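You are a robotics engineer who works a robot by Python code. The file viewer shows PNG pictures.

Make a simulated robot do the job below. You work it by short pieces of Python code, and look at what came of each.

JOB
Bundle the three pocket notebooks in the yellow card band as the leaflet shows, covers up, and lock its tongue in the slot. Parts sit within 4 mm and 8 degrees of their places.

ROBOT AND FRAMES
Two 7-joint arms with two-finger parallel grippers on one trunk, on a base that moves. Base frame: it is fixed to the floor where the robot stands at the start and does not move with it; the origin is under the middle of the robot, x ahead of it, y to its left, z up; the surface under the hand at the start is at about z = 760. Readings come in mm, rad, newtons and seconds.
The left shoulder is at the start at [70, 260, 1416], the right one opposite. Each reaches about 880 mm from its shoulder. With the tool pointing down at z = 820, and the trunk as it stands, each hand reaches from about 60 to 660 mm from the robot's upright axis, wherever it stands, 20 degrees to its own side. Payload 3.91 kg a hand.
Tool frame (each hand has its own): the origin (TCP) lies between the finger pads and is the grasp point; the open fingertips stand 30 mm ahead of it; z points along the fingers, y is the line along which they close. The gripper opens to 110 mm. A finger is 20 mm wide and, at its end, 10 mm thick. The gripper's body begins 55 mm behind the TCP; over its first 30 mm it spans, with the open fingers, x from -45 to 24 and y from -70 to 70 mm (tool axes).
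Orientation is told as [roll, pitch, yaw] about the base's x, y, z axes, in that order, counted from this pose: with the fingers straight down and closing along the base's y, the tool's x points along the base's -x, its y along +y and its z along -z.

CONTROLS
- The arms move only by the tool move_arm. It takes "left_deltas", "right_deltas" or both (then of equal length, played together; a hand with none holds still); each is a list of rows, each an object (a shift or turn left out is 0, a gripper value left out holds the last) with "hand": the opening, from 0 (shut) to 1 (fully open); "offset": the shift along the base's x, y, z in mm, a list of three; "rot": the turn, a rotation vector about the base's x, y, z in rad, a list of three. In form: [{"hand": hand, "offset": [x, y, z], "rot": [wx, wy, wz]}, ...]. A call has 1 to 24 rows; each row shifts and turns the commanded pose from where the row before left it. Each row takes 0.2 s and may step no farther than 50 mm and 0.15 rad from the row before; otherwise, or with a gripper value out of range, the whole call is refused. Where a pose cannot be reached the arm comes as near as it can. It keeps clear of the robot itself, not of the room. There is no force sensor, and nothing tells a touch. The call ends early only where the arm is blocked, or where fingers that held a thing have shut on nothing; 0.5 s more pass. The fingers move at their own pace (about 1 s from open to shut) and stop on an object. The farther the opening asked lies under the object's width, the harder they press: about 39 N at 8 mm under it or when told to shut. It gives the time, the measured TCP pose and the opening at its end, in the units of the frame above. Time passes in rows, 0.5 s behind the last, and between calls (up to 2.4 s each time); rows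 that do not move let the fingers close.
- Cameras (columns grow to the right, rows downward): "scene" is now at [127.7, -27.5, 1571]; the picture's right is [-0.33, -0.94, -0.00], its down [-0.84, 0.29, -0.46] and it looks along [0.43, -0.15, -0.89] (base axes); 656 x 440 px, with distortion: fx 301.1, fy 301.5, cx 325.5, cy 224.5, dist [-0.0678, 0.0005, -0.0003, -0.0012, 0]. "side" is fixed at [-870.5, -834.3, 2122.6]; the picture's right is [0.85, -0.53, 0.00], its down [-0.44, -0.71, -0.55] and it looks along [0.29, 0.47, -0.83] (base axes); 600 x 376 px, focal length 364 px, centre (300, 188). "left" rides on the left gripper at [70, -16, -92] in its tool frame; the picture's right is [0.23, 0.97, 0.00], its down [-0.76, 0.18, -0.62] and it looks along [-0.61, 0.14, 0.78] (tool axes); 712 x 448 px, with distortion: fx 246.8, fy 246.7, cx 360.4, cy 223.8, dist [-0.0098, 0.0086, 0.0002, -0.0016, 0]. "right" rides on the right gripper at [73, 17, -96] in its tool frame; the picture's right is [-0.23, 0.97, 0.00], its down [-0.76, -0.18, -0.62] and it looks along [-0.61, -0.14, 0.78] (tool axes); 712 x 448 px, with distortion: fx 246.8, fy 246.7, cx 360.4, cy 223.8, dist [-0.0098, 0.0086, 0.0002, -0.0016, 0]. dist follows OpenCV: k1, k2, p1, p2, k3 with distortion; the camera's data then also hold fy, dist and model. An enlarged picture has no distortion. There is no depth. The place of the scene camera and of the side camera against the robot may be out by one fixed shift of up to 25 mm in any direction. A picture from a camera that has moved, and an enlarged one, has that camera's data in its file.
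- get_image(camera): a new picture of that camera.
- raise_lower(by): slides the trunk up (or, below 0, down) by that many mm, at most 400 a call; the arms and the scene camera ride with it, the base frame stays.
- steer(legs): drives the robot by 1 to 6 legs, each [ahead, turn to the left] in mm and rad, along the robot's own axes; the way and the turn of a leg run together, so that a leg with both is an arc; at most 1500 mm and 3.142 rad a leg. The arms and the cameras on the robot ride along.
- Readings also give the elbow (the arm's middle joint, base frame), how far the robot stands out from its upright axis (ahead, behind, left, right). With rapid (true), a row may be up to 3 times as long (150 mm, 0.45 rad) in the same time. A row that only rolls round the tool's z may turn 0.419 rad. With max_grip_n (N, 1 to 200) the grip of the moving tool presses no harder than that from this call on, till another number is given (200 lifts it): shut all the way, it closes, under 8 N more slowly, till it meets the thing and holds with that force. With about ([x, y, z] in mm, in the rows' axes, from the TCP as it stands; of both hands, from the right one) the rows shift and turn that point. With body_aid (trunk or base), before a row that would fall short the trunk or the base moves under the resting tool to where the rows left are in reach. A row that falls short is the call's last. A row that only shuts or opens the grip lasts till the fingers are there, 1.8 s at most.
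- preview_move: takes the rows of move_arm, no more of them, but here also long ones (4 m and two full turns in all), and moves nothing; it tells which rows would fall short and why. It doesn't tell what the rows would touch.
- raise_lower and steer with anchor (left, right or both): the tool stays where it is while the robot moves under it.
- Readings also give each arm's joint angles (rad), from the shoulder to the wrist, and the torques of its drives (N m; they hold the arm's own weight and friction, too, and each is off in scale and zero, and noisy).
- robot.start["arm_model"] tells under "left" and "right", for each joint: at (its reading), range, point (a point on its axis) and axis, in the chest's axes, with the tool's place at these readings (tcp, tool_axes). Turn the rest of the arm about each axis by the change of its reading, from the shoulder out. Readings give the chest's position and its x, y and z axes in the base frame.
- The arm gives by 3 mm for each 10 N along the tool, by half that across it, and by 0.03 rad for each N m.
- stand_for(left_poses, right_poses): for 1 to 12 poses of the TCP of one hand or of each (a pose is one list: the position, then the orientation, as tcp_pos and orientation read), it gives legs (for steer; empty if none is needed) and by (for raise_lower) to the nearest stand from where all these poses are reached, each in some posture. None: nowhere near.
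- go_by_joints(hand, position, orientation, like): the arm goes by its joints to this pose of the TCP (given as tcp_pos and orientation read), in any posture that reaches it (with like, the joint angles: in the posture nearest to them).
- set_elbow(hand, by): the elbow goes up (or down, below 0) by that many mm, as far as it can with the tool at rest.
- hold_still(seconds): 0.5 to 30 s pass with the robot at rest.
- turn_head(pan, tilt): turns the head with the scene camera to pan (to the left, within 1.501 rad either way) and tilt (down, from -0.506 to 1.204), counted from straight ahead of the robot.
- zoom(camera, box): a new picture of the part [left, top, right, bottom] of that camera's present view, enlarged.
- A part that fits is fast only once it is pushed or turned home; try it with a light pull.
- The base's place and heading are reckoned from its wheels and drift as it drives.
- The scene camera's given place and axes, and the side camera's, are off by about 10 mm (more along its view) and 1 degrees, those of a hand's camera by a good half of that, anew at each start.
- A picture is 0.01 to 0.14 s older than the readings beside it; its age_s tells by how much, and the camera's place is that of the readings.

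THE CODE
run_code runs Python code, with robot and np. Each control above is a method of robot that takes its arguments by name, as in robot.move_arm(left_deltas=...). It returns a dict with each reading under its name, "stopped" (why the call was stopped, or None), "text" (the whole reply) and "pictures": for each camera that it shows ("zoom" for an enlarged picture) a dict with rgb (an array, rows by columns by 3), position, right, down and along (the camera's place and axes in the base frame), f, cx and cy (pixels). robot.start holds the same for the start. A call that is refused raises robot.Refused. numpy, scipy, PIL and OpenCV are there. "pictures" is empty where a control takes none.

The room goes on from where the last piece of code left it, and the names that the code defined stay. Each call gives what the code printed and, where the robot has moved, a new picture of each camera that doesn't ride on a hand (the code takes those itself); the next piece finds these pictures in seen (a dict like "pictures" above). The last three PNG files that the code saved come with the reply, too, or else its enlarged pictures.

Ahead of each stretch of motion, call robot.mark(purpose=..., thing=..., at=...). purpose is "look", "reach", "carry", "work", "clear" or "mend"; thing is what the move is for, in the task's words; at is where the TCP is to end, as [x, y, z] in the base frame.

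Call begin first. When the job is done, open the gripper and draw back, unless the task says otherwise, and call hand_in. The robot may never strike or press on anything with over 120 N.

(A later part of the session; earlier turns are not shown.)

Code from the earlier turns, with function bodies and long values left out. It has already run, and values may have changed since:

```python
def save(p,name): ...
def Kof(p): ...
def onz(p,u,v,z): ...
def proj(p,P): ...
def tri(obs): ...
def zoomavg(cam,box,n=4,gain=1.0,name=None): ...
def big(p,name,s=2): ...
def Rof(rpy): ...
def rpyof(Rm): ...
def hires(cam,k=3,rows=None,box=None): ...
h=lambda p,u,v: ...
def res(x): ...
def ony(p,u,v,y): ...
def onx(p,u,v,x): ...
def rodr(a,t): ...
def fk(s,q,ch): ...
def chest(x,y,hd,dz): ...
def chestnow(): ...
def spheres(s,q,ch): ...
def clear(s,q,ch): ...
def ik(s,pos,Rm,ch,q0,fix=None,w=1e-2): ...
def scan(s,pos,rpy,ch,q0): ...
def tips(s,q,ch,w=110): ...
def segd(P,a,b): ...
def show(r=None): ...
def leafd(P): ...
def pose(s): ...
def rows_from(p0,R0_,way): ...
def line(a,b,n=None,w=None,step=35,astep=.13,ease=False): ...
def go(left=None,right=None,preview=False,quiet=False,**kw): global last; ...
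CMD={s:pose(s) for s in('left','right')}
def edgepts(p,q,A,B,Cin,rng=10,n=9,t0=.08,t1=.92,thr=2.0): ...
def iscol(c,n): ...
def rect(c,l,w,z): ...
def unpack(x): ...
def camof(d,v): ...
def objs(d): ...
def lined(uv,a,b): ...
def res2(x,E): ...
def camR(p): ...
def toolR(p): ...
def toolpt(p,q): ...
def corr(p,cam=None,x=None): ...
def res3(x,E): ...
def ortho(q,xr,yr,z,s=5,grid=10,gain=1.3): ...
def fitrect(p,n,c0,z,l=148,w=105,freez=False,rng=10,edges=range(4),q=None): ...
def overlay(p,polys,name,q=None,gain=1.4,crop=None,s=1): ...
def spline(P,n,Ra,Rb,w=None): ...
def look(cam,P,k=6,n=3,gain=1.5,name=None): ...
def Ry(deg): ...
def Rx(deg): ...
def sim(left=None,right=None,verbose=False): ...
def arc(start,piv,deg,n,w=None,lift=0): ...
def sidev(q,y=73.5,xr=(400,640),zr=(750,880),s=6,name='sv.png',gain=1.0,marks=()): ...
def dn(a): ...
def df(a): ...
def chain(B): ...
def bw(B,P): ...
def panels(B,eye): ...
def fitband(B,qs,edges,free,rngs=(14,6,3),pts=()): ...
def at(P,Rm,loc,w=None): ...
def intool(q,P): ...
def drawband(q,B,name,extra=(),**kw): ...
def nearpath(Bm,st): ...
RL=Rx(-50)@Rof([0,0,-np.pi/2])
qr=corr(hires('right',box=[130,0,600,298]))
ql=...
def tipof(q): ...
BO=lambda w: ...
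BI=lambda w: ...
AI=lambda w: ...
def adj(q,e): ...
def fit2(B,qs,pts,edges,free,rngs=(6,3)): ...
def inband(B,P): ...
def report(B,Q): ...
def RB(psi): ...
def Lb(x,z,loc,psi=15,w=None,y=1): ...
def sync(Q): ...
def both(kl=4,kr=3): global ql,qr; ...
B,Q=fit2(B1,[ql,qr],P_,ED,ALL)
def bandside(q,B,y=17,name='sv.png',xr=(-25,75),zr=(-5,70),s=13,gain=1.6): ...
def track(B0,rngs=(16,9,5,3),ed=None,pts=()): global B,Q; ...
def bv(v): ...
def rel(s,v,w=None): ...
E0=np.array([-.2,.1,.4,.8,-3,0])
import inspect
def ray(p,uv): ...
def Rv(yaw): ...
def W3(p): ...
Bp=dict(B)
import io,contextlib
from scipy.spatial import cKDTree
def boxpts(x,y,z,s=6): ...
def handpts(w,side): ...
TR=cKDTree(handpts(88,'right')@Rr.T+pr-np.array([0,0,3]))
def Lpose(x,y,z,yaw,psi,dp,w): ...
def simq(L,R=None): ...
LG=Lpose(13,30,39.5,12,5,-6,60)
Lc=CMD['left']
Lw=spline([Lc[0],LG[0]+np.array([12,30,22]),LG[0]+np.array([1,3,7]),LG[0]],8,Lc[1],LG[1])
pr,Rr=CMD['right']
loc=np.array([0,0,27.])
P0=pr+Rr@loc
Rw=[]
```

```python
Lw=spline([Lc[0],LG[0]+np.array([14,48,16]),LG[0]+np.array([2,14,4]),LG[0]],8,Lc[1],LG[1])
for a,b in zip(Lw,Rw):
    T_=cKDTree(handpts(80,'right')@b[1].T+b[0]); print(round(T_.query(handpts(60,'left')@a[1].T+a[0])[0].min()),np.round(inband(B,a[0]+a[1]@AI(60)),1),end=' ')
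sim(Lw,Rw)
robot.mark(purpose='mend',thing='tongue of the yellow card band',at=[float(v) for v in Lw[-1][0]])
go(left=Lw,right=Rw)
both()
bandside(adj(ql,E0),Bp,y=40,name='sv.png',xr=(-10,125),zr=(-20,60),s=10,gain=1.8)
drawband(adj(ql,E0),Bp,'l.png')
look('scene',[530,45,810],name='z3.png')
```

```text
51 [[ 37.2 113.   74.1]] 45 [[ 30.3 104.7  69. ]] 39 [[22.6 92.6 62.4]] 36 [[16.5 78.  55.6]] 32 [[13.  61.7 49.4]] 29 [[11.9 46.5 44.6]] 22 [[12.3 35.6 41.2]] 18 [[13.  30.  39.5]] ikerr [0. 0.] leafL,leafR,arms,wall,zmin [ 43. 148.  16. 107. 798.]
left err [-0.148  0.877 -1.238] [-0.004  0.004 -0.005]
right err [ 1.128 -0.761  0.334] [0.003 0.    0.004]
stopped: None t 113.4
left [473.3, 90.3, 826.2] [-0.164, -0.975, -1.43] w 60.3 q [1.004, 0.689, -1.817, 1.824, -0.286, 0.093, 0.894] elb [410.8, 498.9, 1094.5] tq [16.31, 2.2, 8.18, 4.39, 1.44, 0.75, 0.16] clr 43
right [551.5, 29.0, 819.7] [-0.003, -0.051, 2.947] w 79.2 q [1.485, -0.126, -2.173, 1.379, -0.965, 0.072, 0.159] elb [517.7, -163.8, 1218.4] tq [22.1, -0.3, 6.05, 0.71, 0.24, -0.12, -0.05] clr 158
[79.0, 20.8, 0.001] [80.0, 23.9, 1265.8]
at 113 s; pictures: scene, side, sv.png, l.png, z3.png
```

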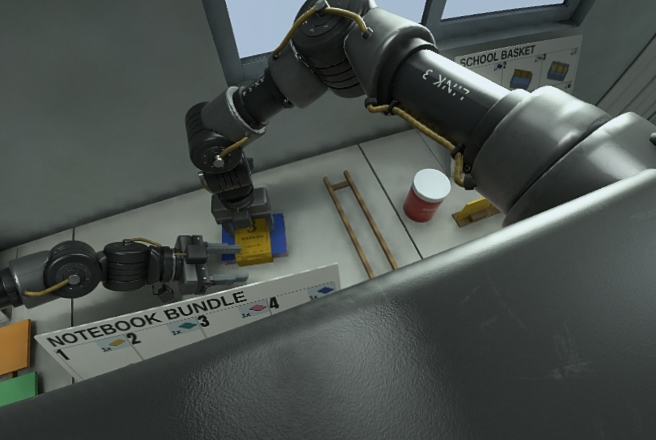

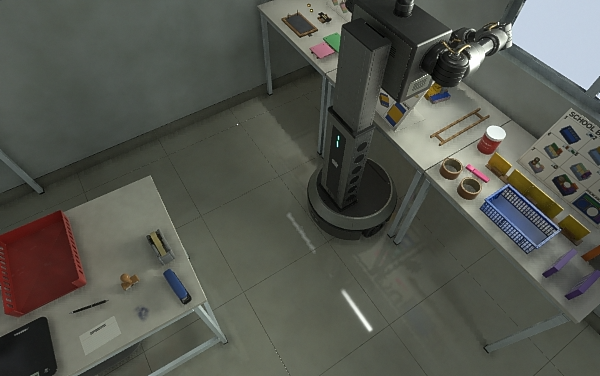

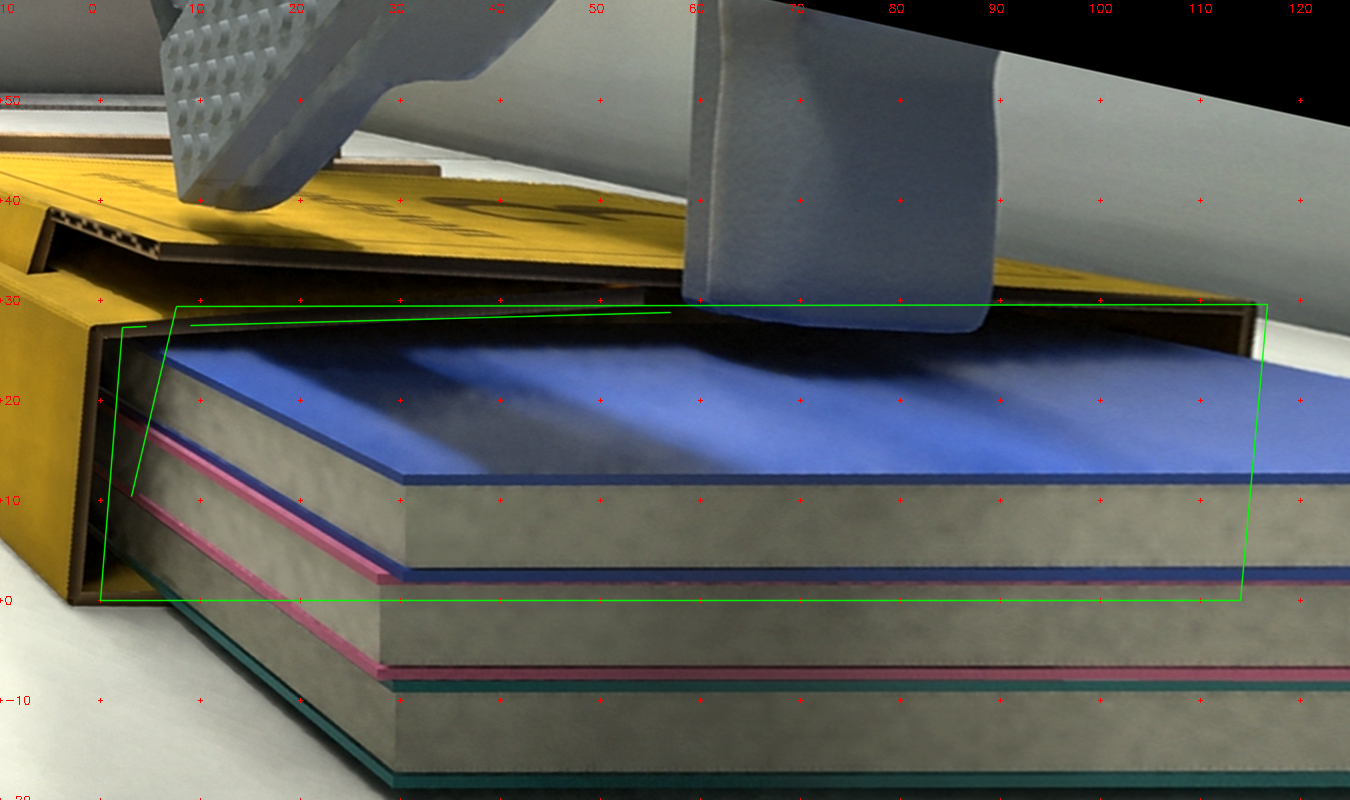

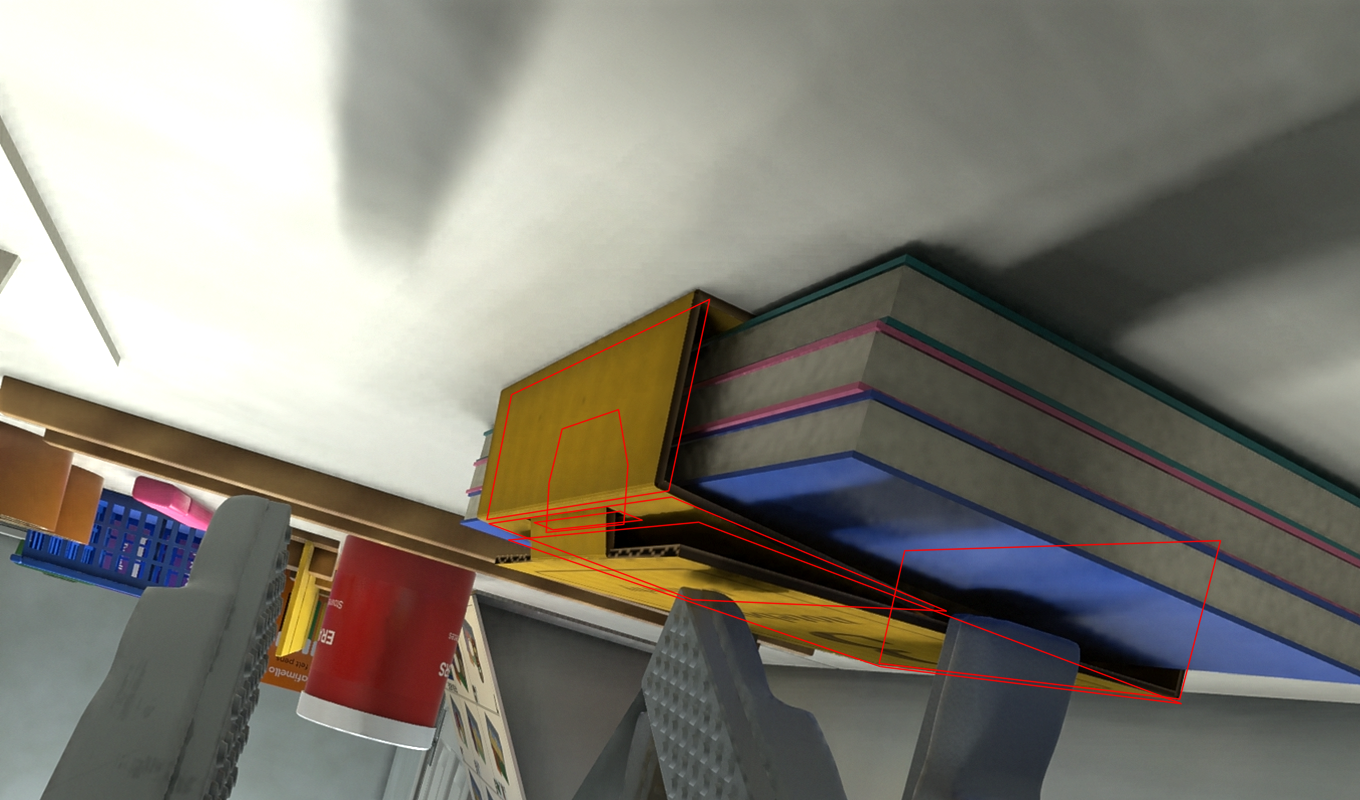

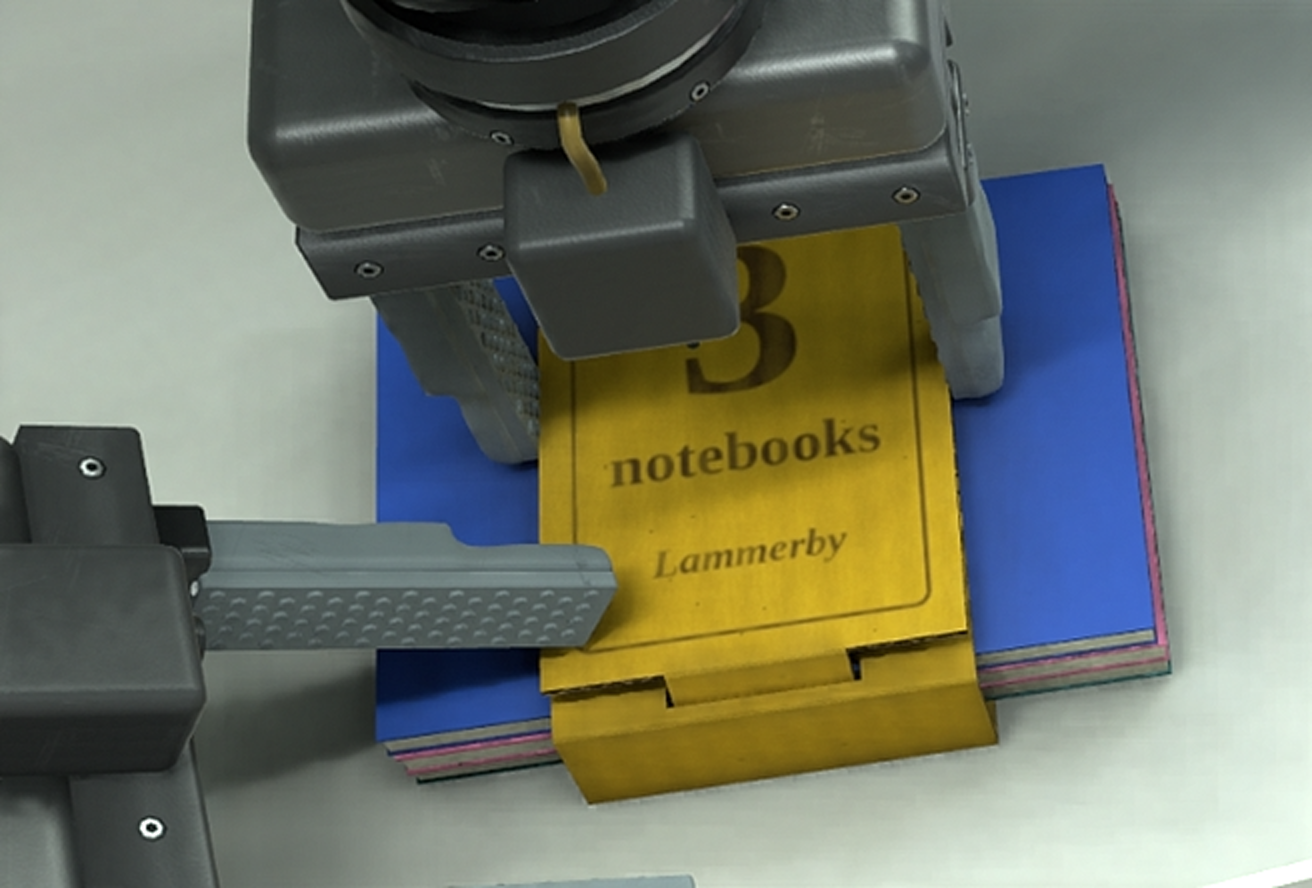

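```python
robot.mark(purpose='mend',thing='tongue of the yellow card band',at=[float(v) for v in CMD['right'][0]])
go(right=[rel('right',(0,0,0),88)])
both()
bandside(adj(ql,E0),Bp,y=40,name='sv.png',xr=(-10,125),zr=(-20,60),s=10,gain=1.8)
drawband(adj(ql,E0),Bp,'l.png')
look('scene',[530,45,810],name='z3.png')
```

```text
right err [ 1.328 -0.661  0.134] [0.001 0.001 0.005]
stopped: None t 113.9
left [473.5, 90.6, 826.0] [-0.16, -0.976, -1.434] w 60.3 q [1.004, 0.691, -1.817, 1.822, -0.284, 0.096, 0.89] elb [410.8, 498.9, 1094.5] tq [16.21, 2.36, 7.39, 4.9, 1.31, 0.56, 0.12] clr 44
right [551.7, 29.1, 819.5] [-0.001, -0.051, 2.947] w 88.1 q [1.485, -0.126, -2.173, 1.377, -0.965, 0.073, 0.159] elb [519.8, -166.2, 1216.2] tq [21.8, -1.21, 6.13, 0.23, 0.14, -0.1, -0.02] clr 158
[79.0, 20.8, 0.001] [80.0, 24.0, 1265.8]
at 114 s; pictures: scene, side, sv.png, l.png, z3.png
```

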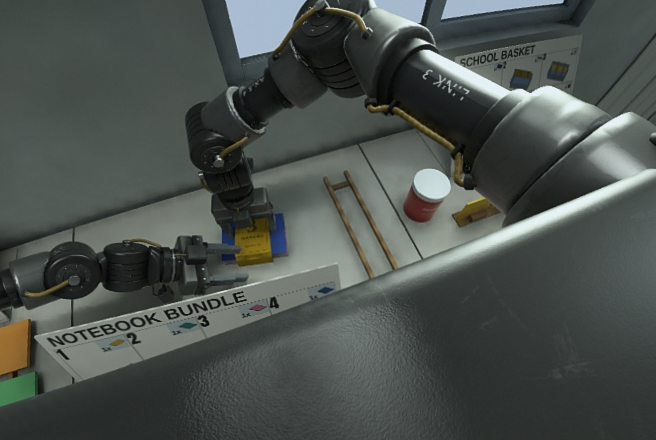

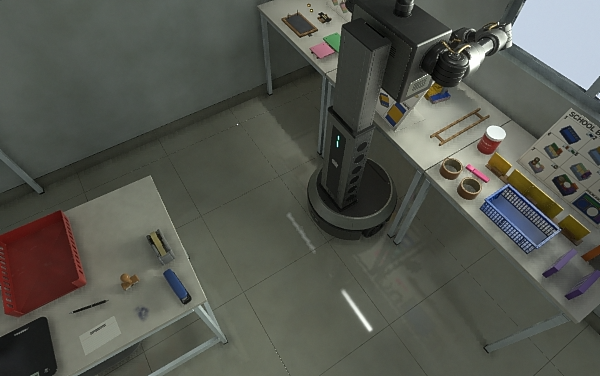

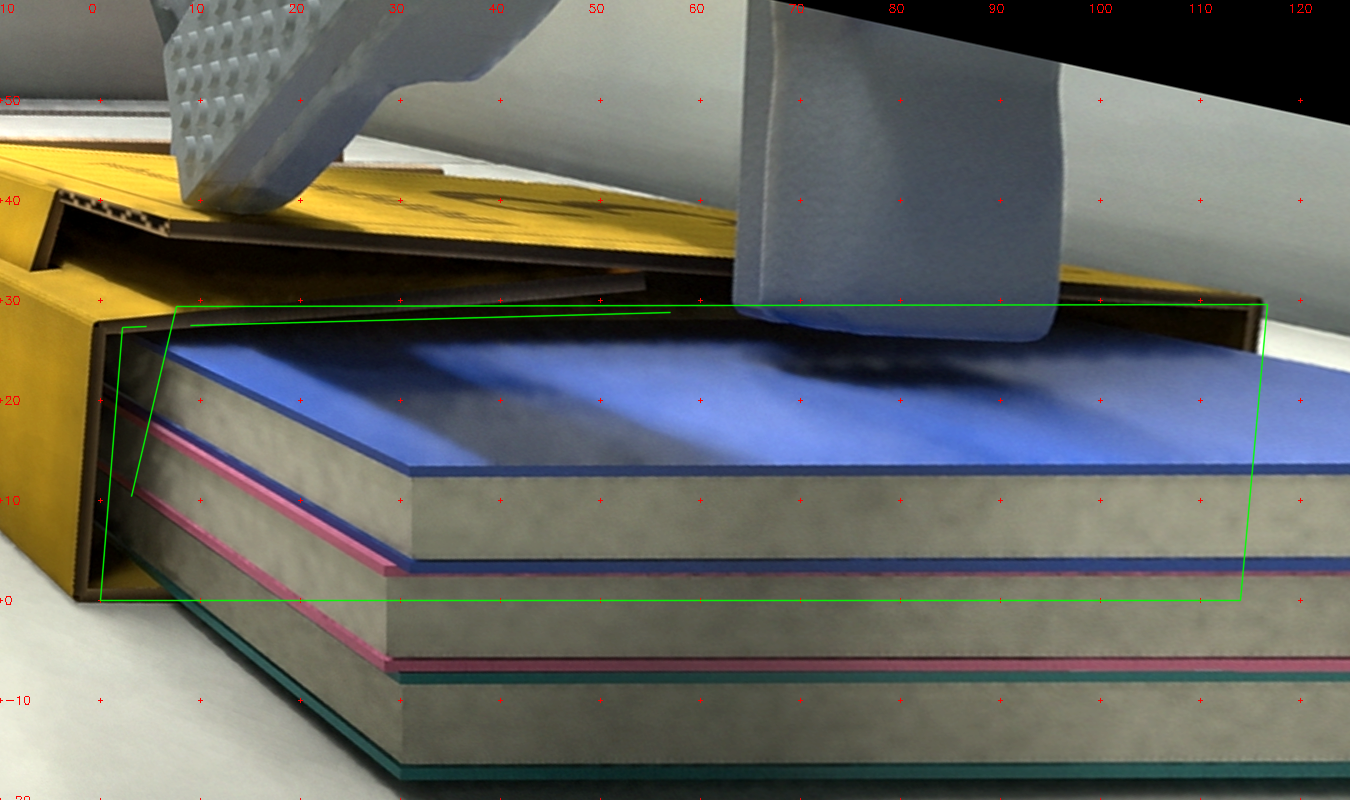

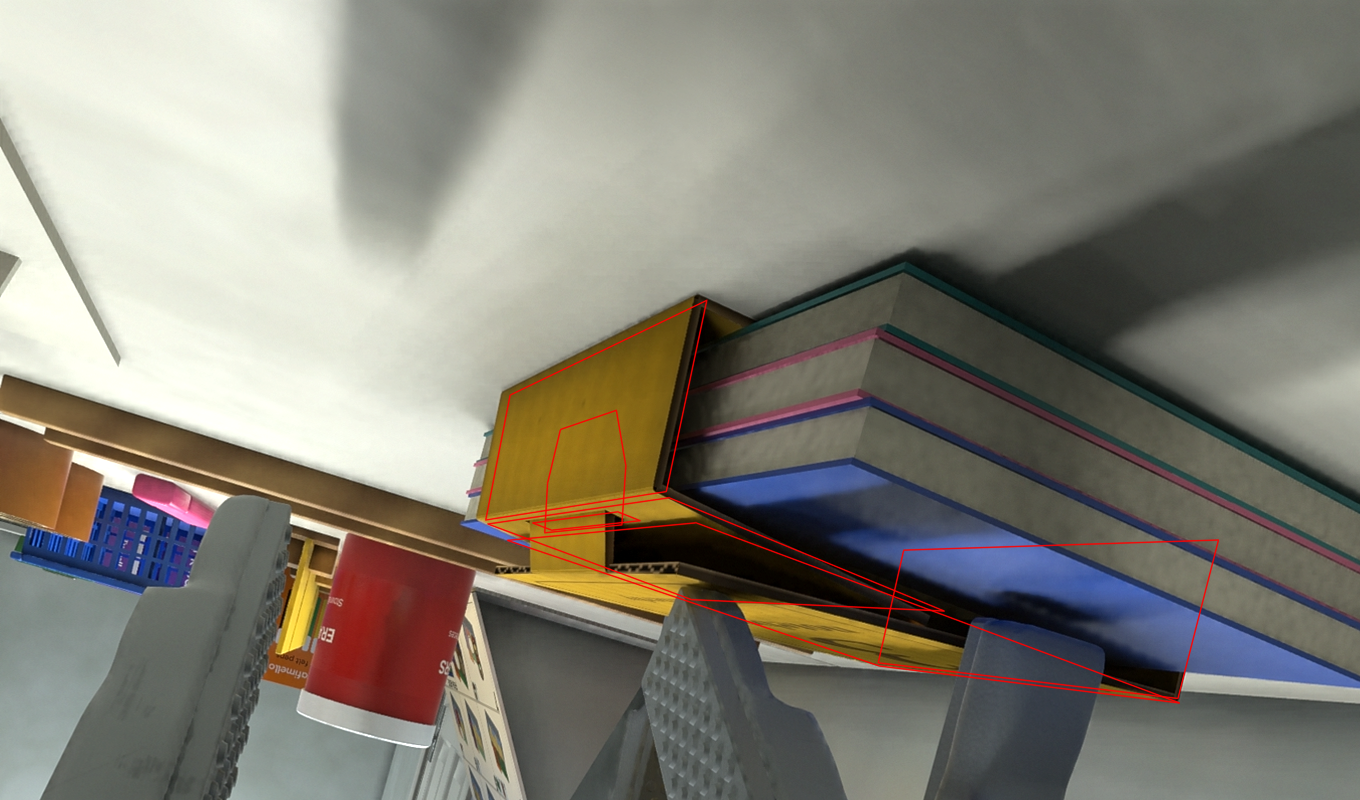

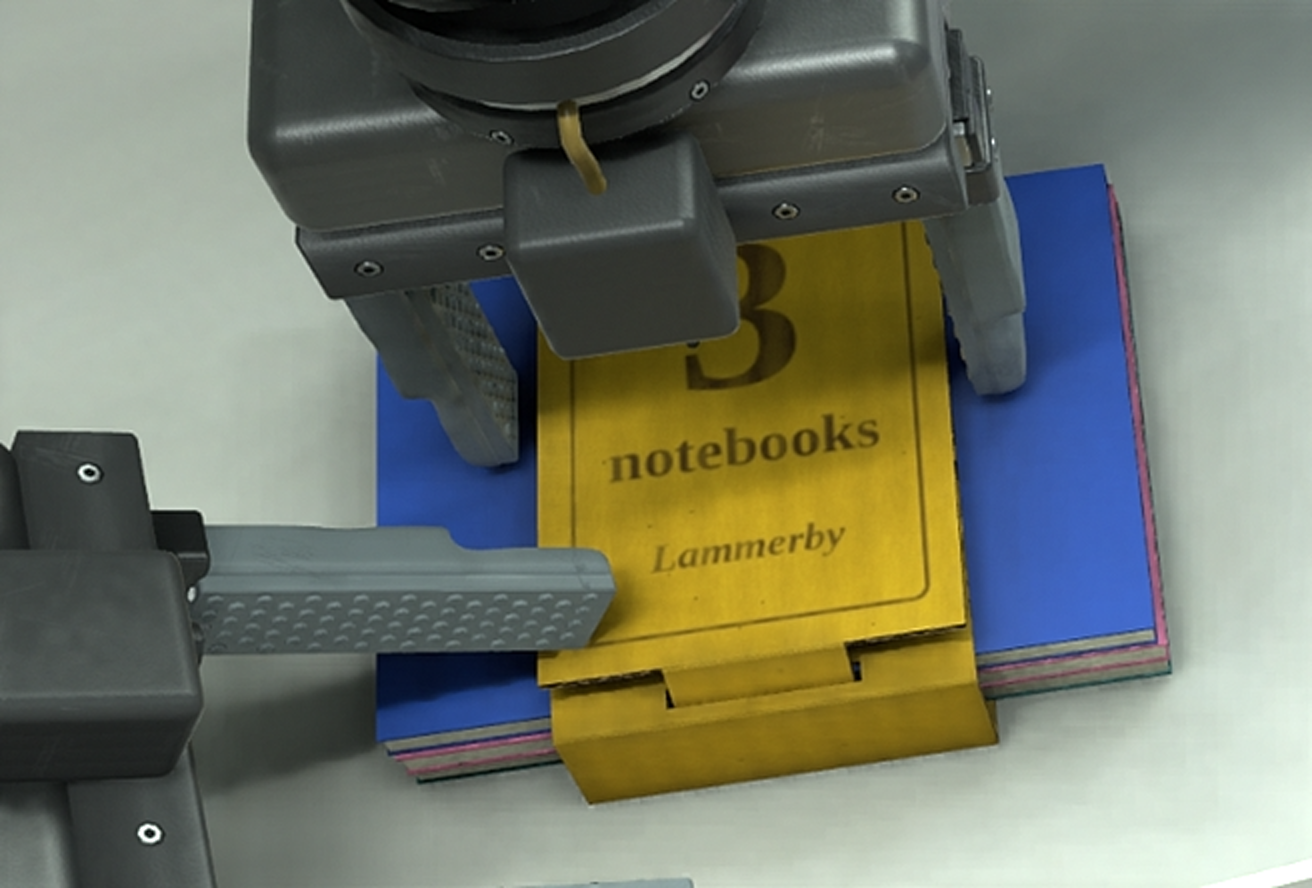

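```python
Lw=[rel('left',v) for v in [(-0.3,0,-2),(-0.8,0,-5),(-1.2,0,-8),(-1.3,0,-10),(-1.3,0,-11.3),(-1.3,0,-11.3),(-1.3,0,-9.5),(-1.3,0,-6.5),(-1.3,0,-3.5)]]
sim(Lw,None)
robot.mark(purpose='work',thing='tongue of the yellow card band',at=[float(v) for v in Lw[-1][0]])
go(left=Lw)
both()
bandside(adj(ql,E0),Bp,y=40,name='sv.png',xr=(-10,125),zr=(-20,60),s=10,gain=1.8)
drawband(adj(ql,E0),Bp,'l.png')
look('scene',[530,45,810],name='z3.png')
```

```text
ikerr [0. 0.] leafL,leafR,arms,wall,zmin [ 42. 158.  18. 105. 787.]
left err [ 0.226  0.119 -2.338] [-0.002  0.003 -0.006]
stopped: None t 116.0
left [472.4, 89.8, 821.6] [-0.161, -0.973, -1.433] w 60.3 q [0.993, 0.688, -1.815, 1.815, -0.284, 0.094, 0.883] elb [406.1, 501.4, 1087.6] tq [15.48, 1.25, 7.61, 4.89, 1.31, 0.71, 0.18] clr 43
right [551.6, 29.1, 819.6] [-0.001, -0.051, 2.947] w 88.1 q [1.485, -0.126, -2.173, 1.379, -0.965, 0.073, 0.159] elb [519.8, -166.2, 1216.2] tq [22.14, -0.53, 6.03, -0.06, 0.17, -0.03, -0.06] clr 158
[79.0, 20.8, 0.001] [79.9, 24.0, 1265.8]
at 116 s; pictures: scene, side, sv.png, l.png, z3.png
```

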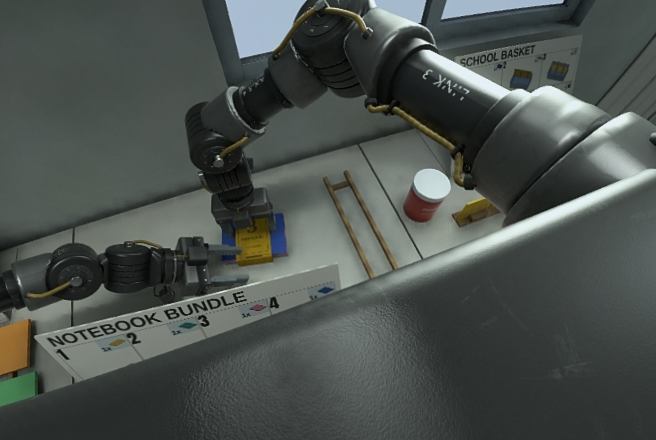

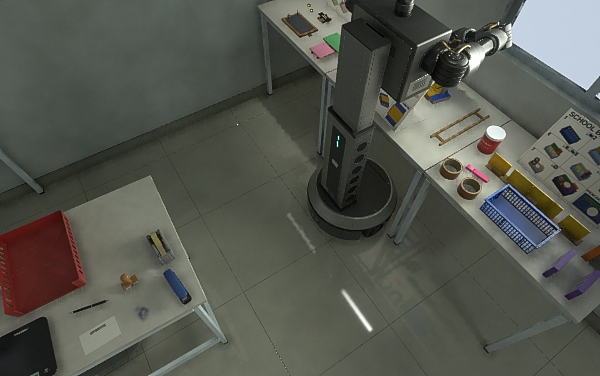

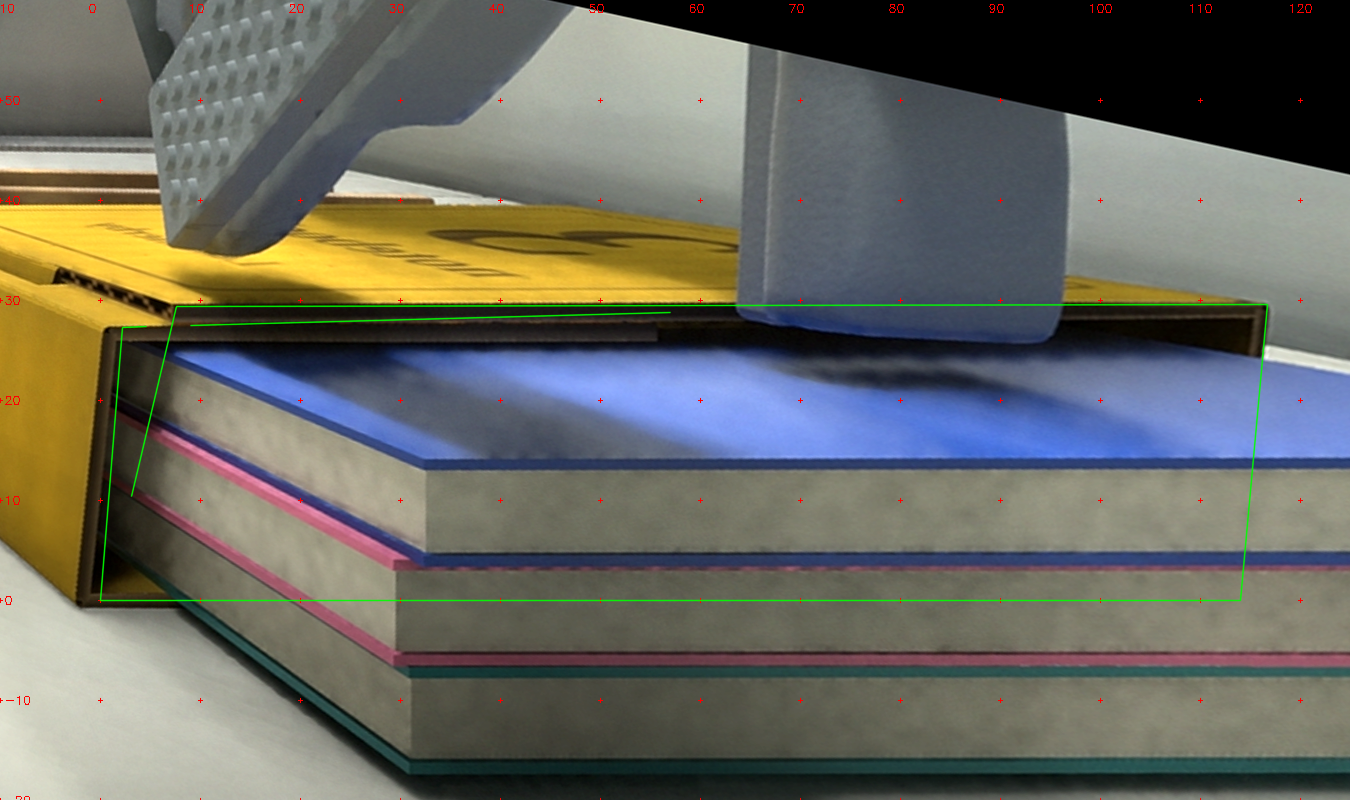

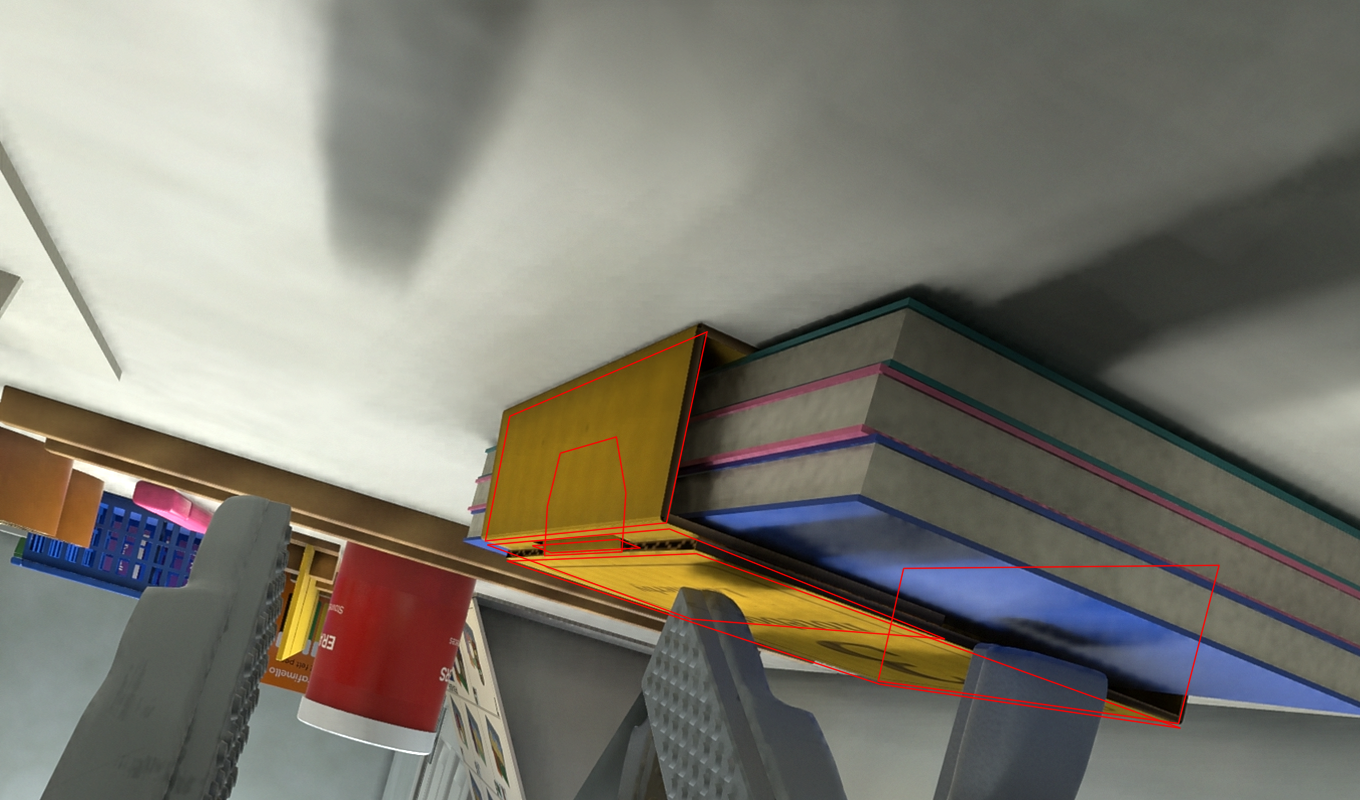

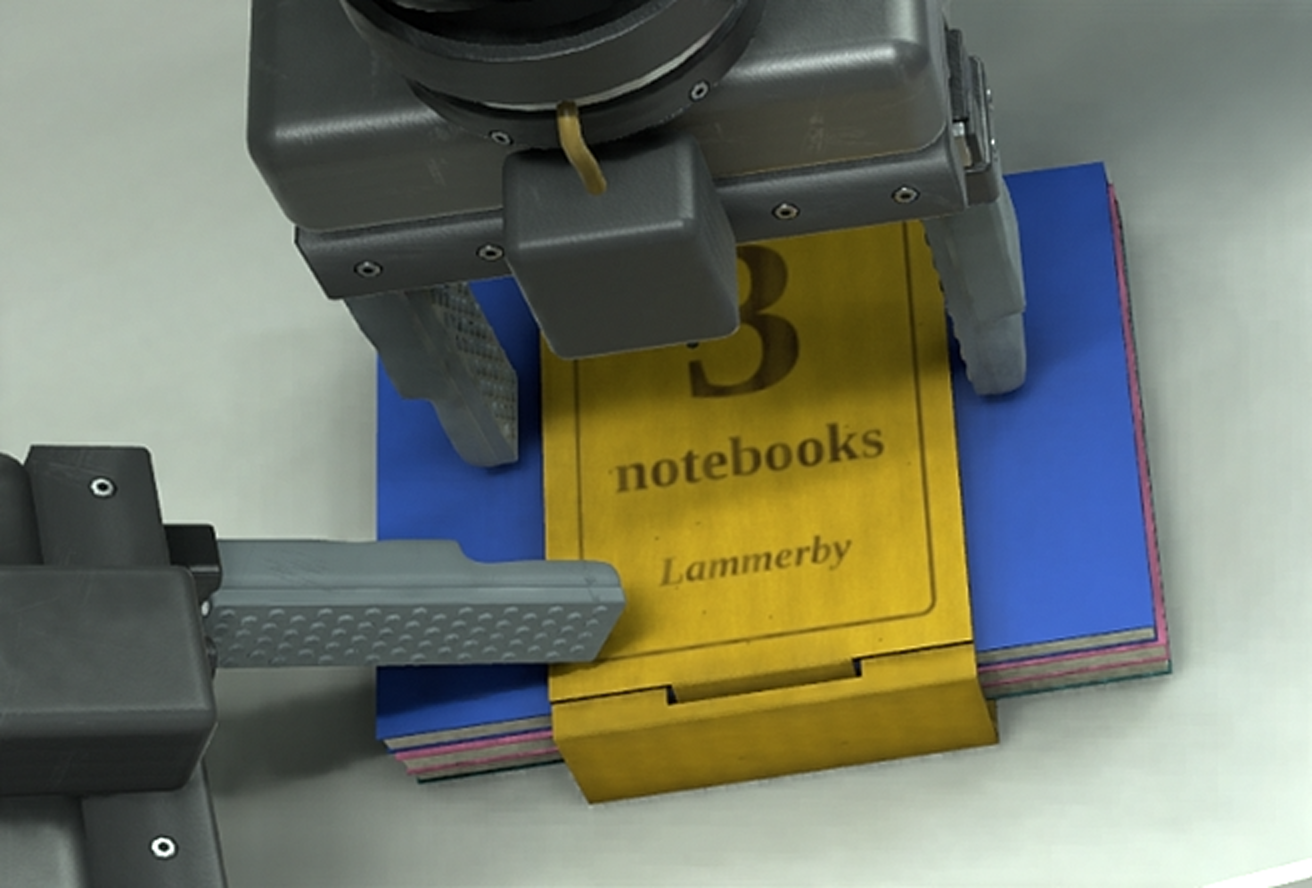

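```python
Lc=CMD['left']; Rc=CMD['right']
Lw=spline([Lc[0],Lc[0]+np.array([2,14,7]),Lc[0]+np.array([16,60,28]),Lc[0]+np.array([40,125,62])],8,Lc[1],RB(0),w=100)
Rw=spline([Rc[0],Rc[0]+np.array([1,0,18]),Rc[0]+np.array([2,-10,65]),Rc[0]+np.array([0,-40,120])],8,Rc[1],Rc[1],w=105)
sim(Lw,Rw)
pv=go(left=Lw,right=Rw,preview=True); print(pv)
s_=simq(Lw,Rw); vals=[float(v) for v in s_.split('[')[-1].strip(']').split()]
if 'every row is in reach' in str(pv) and min(vals[:4])>15:
    robot.mark(purpose='clear',thing='notebook bundle',at=[float(v) for v in Rw[-1][0]])
    go(left=Lw,right=Rw)
    both()
    drawband(adj(ql,E0),Bp,'l.png')
    drawband(qr,Bp,'r.png')
    look('scene',[540,32,790],name='z3.png')
```

```text
ikerr [0. 0.] leafL,leafR,arms,wall,zmin [ 45. 156.  23. 105. 800.]
every row is in reach
left err [-0.874  1.819 -0.838] [0.    0.004 0.   ]
right err [1.228 0.139 0.234] [0.003 0.    0.004]
stopped: None t 118.1
left [511.3, 216.5, 885.1] [-0.006, -0.873, -1.765] w 100.1 q [1.3, 0.888, -1.902, 1.803, -0.531, 0.407, 0.71] elb [398.9, 558.6, 1183.8] tq [16.6, 0.44, 8.87, 3.15, 1.13, 0.7, 0.25] clr 95
right [551.6, -10.1, 939.6] [-0.003, -0.051, 2.947] w 105.1 q [1.716, 0.04, -2.026, 1.689, -1.093, 0.141, 0.26] elb [526.4, -223.0, 1305.6] tq [22.48, 1.45, 6.83, -0.26, 0.08, 0.04, -0.02] clr 162
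[78.9, 20.8, 0.001] [79.9, 24.1, 1265.5]
at 118 s; pictures: scene, side, l.png, r.png, z3.png
```

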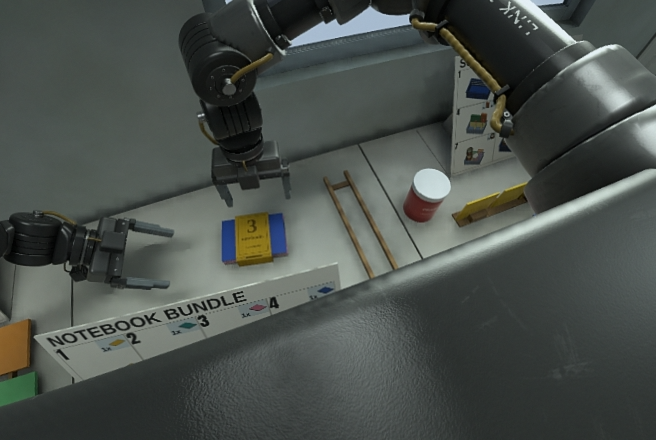

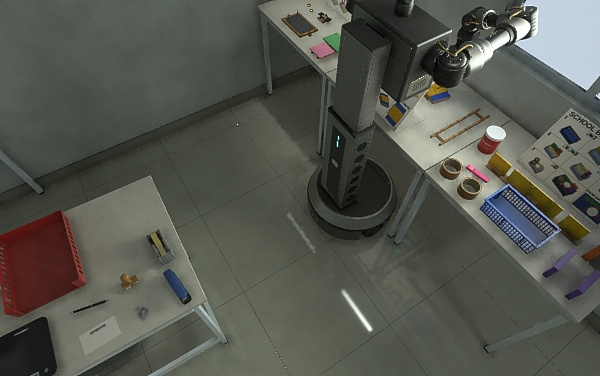

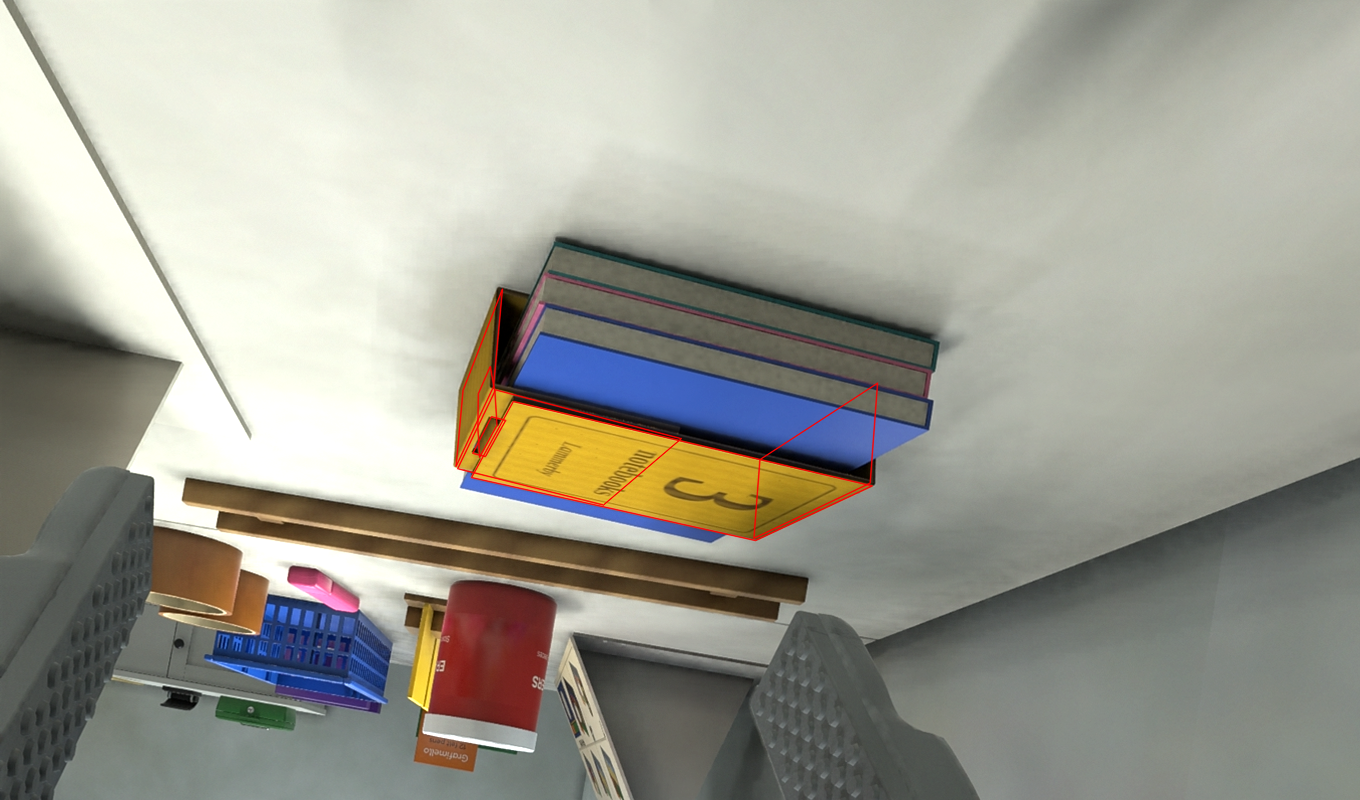

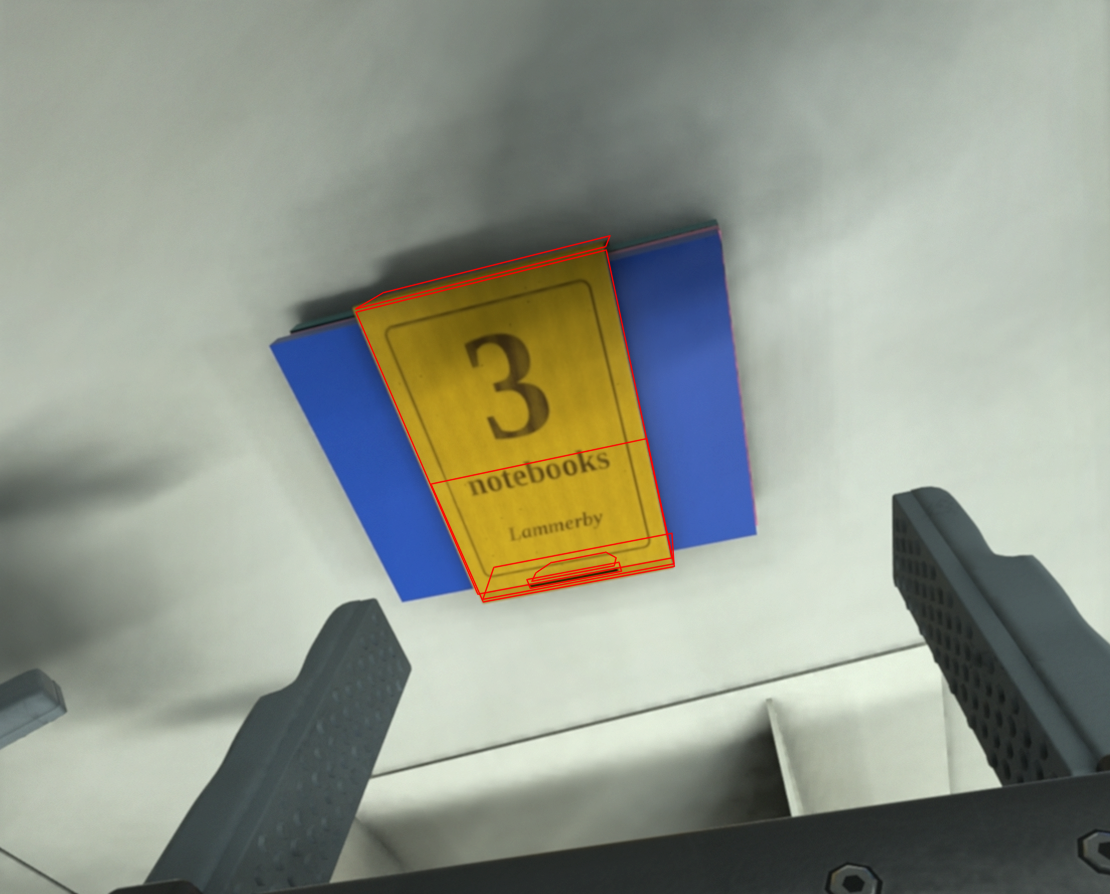

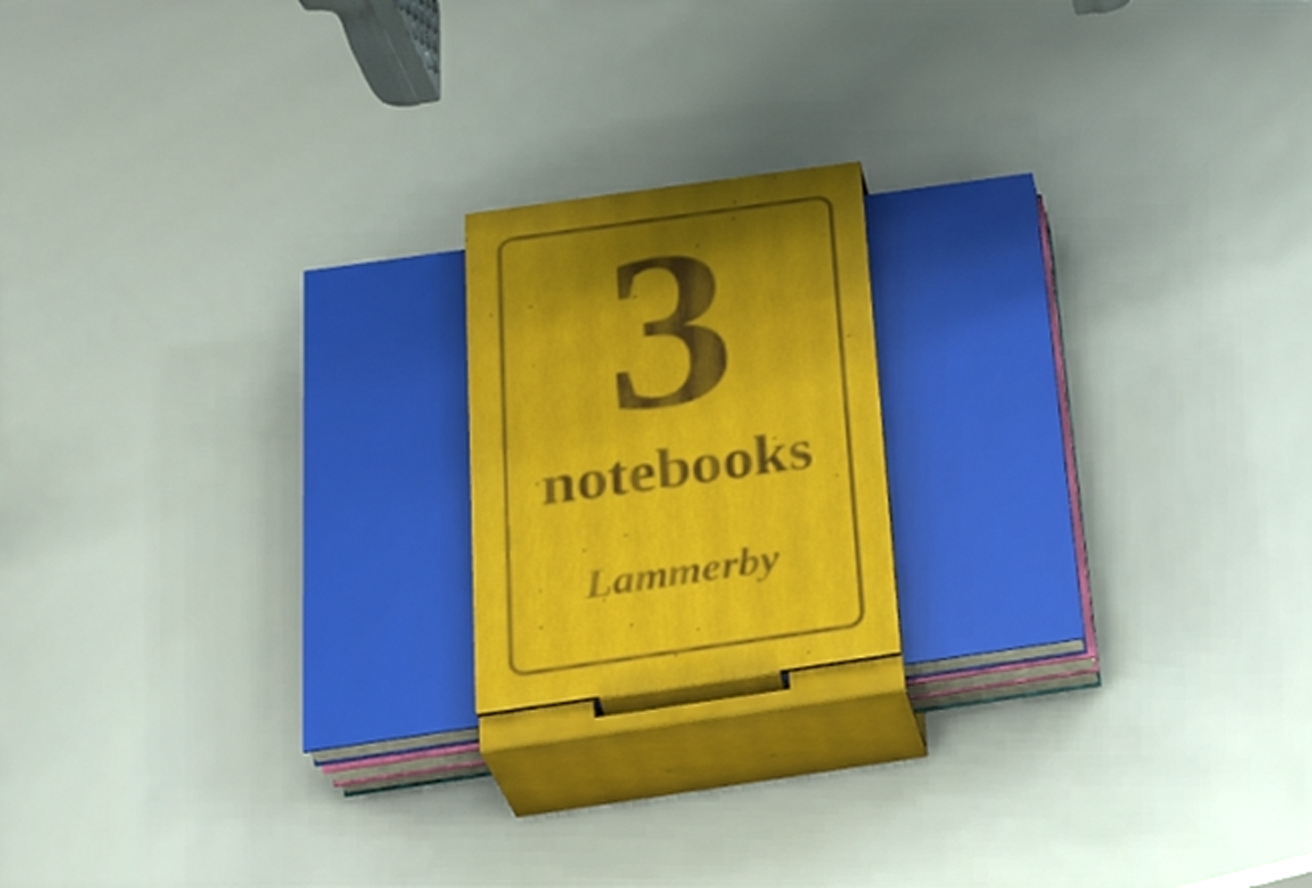

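```python
bandside(adj(ql,E0),Bp,y=40,name='sv0.png',xr=(-10,125),zr=(-22,58),s=10,gain=1.6)
_=robot.hold_still(seconds=6)
both(kl=6,kr=3) if False else both()
Bi=dict(Bp); Bi.update(c4=85.5)
track(Bi,rngs=(4,3),pts=[(0,'nwall',0,(499,288)),(0,'nwall',1,(491,386)),(0,'top',0,(874,486)),(1,'top',0,(354,307)),(1,'flap',0,(482,601))])
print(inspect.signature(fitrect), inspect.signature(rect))
ex=[np.array([W3((x,y,z)) for x,y in [(7,74),(112,74),(112,-74),(7,-74)]]) for z in (24.75,)]
drawband(Q[1],B,'r.png',extra=ex)
bandside(Q[0],B,y=74,name='sv1.png',xr=(-5,125),zr=(-5,45),s=11,gain=1.6)
bandside(Q[0],B,y=40,name='sv.png',xr=(-10,125),zr=(-22,58),s=10,gain=1.6)
c=W3((61,0,24.75))
try:
    r=fitrect(Q[1],'blue',[c[0],c[1],B['yaw']],c[2],q=Q[1]); print(r)
    v=r[0] if isinstance(r,tuple) else r
    print('blue in band',inband(B,np.array([v[0],v[1],c[2]])),np.degrees(v[2]-B['yaw']))
except Exception as e: print(e)
```

```text
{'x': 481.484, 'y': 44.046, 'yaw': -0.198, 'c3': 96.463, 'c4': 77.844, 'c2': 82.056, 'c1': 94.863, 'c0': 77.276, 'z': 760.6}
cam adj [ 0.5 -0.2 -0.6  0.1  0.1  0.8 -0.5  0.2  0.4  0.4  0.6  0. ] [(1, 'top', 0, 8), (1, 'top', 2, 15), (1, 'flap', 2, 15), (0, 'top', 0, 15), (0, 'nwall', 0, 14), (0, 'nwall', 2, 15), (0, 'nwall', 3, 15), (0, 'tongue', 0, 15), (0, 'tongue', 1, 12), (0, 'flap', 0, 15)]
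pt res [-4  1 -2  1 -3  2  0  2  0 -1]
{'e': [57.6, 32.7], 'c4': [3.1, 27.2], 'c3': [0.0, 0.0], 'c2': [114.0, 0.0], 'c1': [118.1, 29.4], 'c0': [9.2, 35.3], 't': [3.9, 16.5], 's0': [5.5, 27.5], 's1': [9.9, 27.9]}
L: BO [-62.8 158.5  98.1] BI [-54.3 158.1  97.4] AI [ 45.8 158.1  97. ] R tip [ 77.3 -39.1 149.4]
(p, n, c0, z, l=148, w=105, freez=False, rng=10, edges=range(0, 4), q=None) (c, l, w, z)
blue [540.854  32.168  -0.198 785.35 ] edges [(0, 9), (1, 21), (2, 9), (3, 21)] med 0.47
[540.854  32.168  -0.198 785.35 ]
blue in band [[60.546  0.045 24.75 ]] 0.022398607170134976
at 124 s; pictures: scene, side, r.png, sv1.png, sv.png
```

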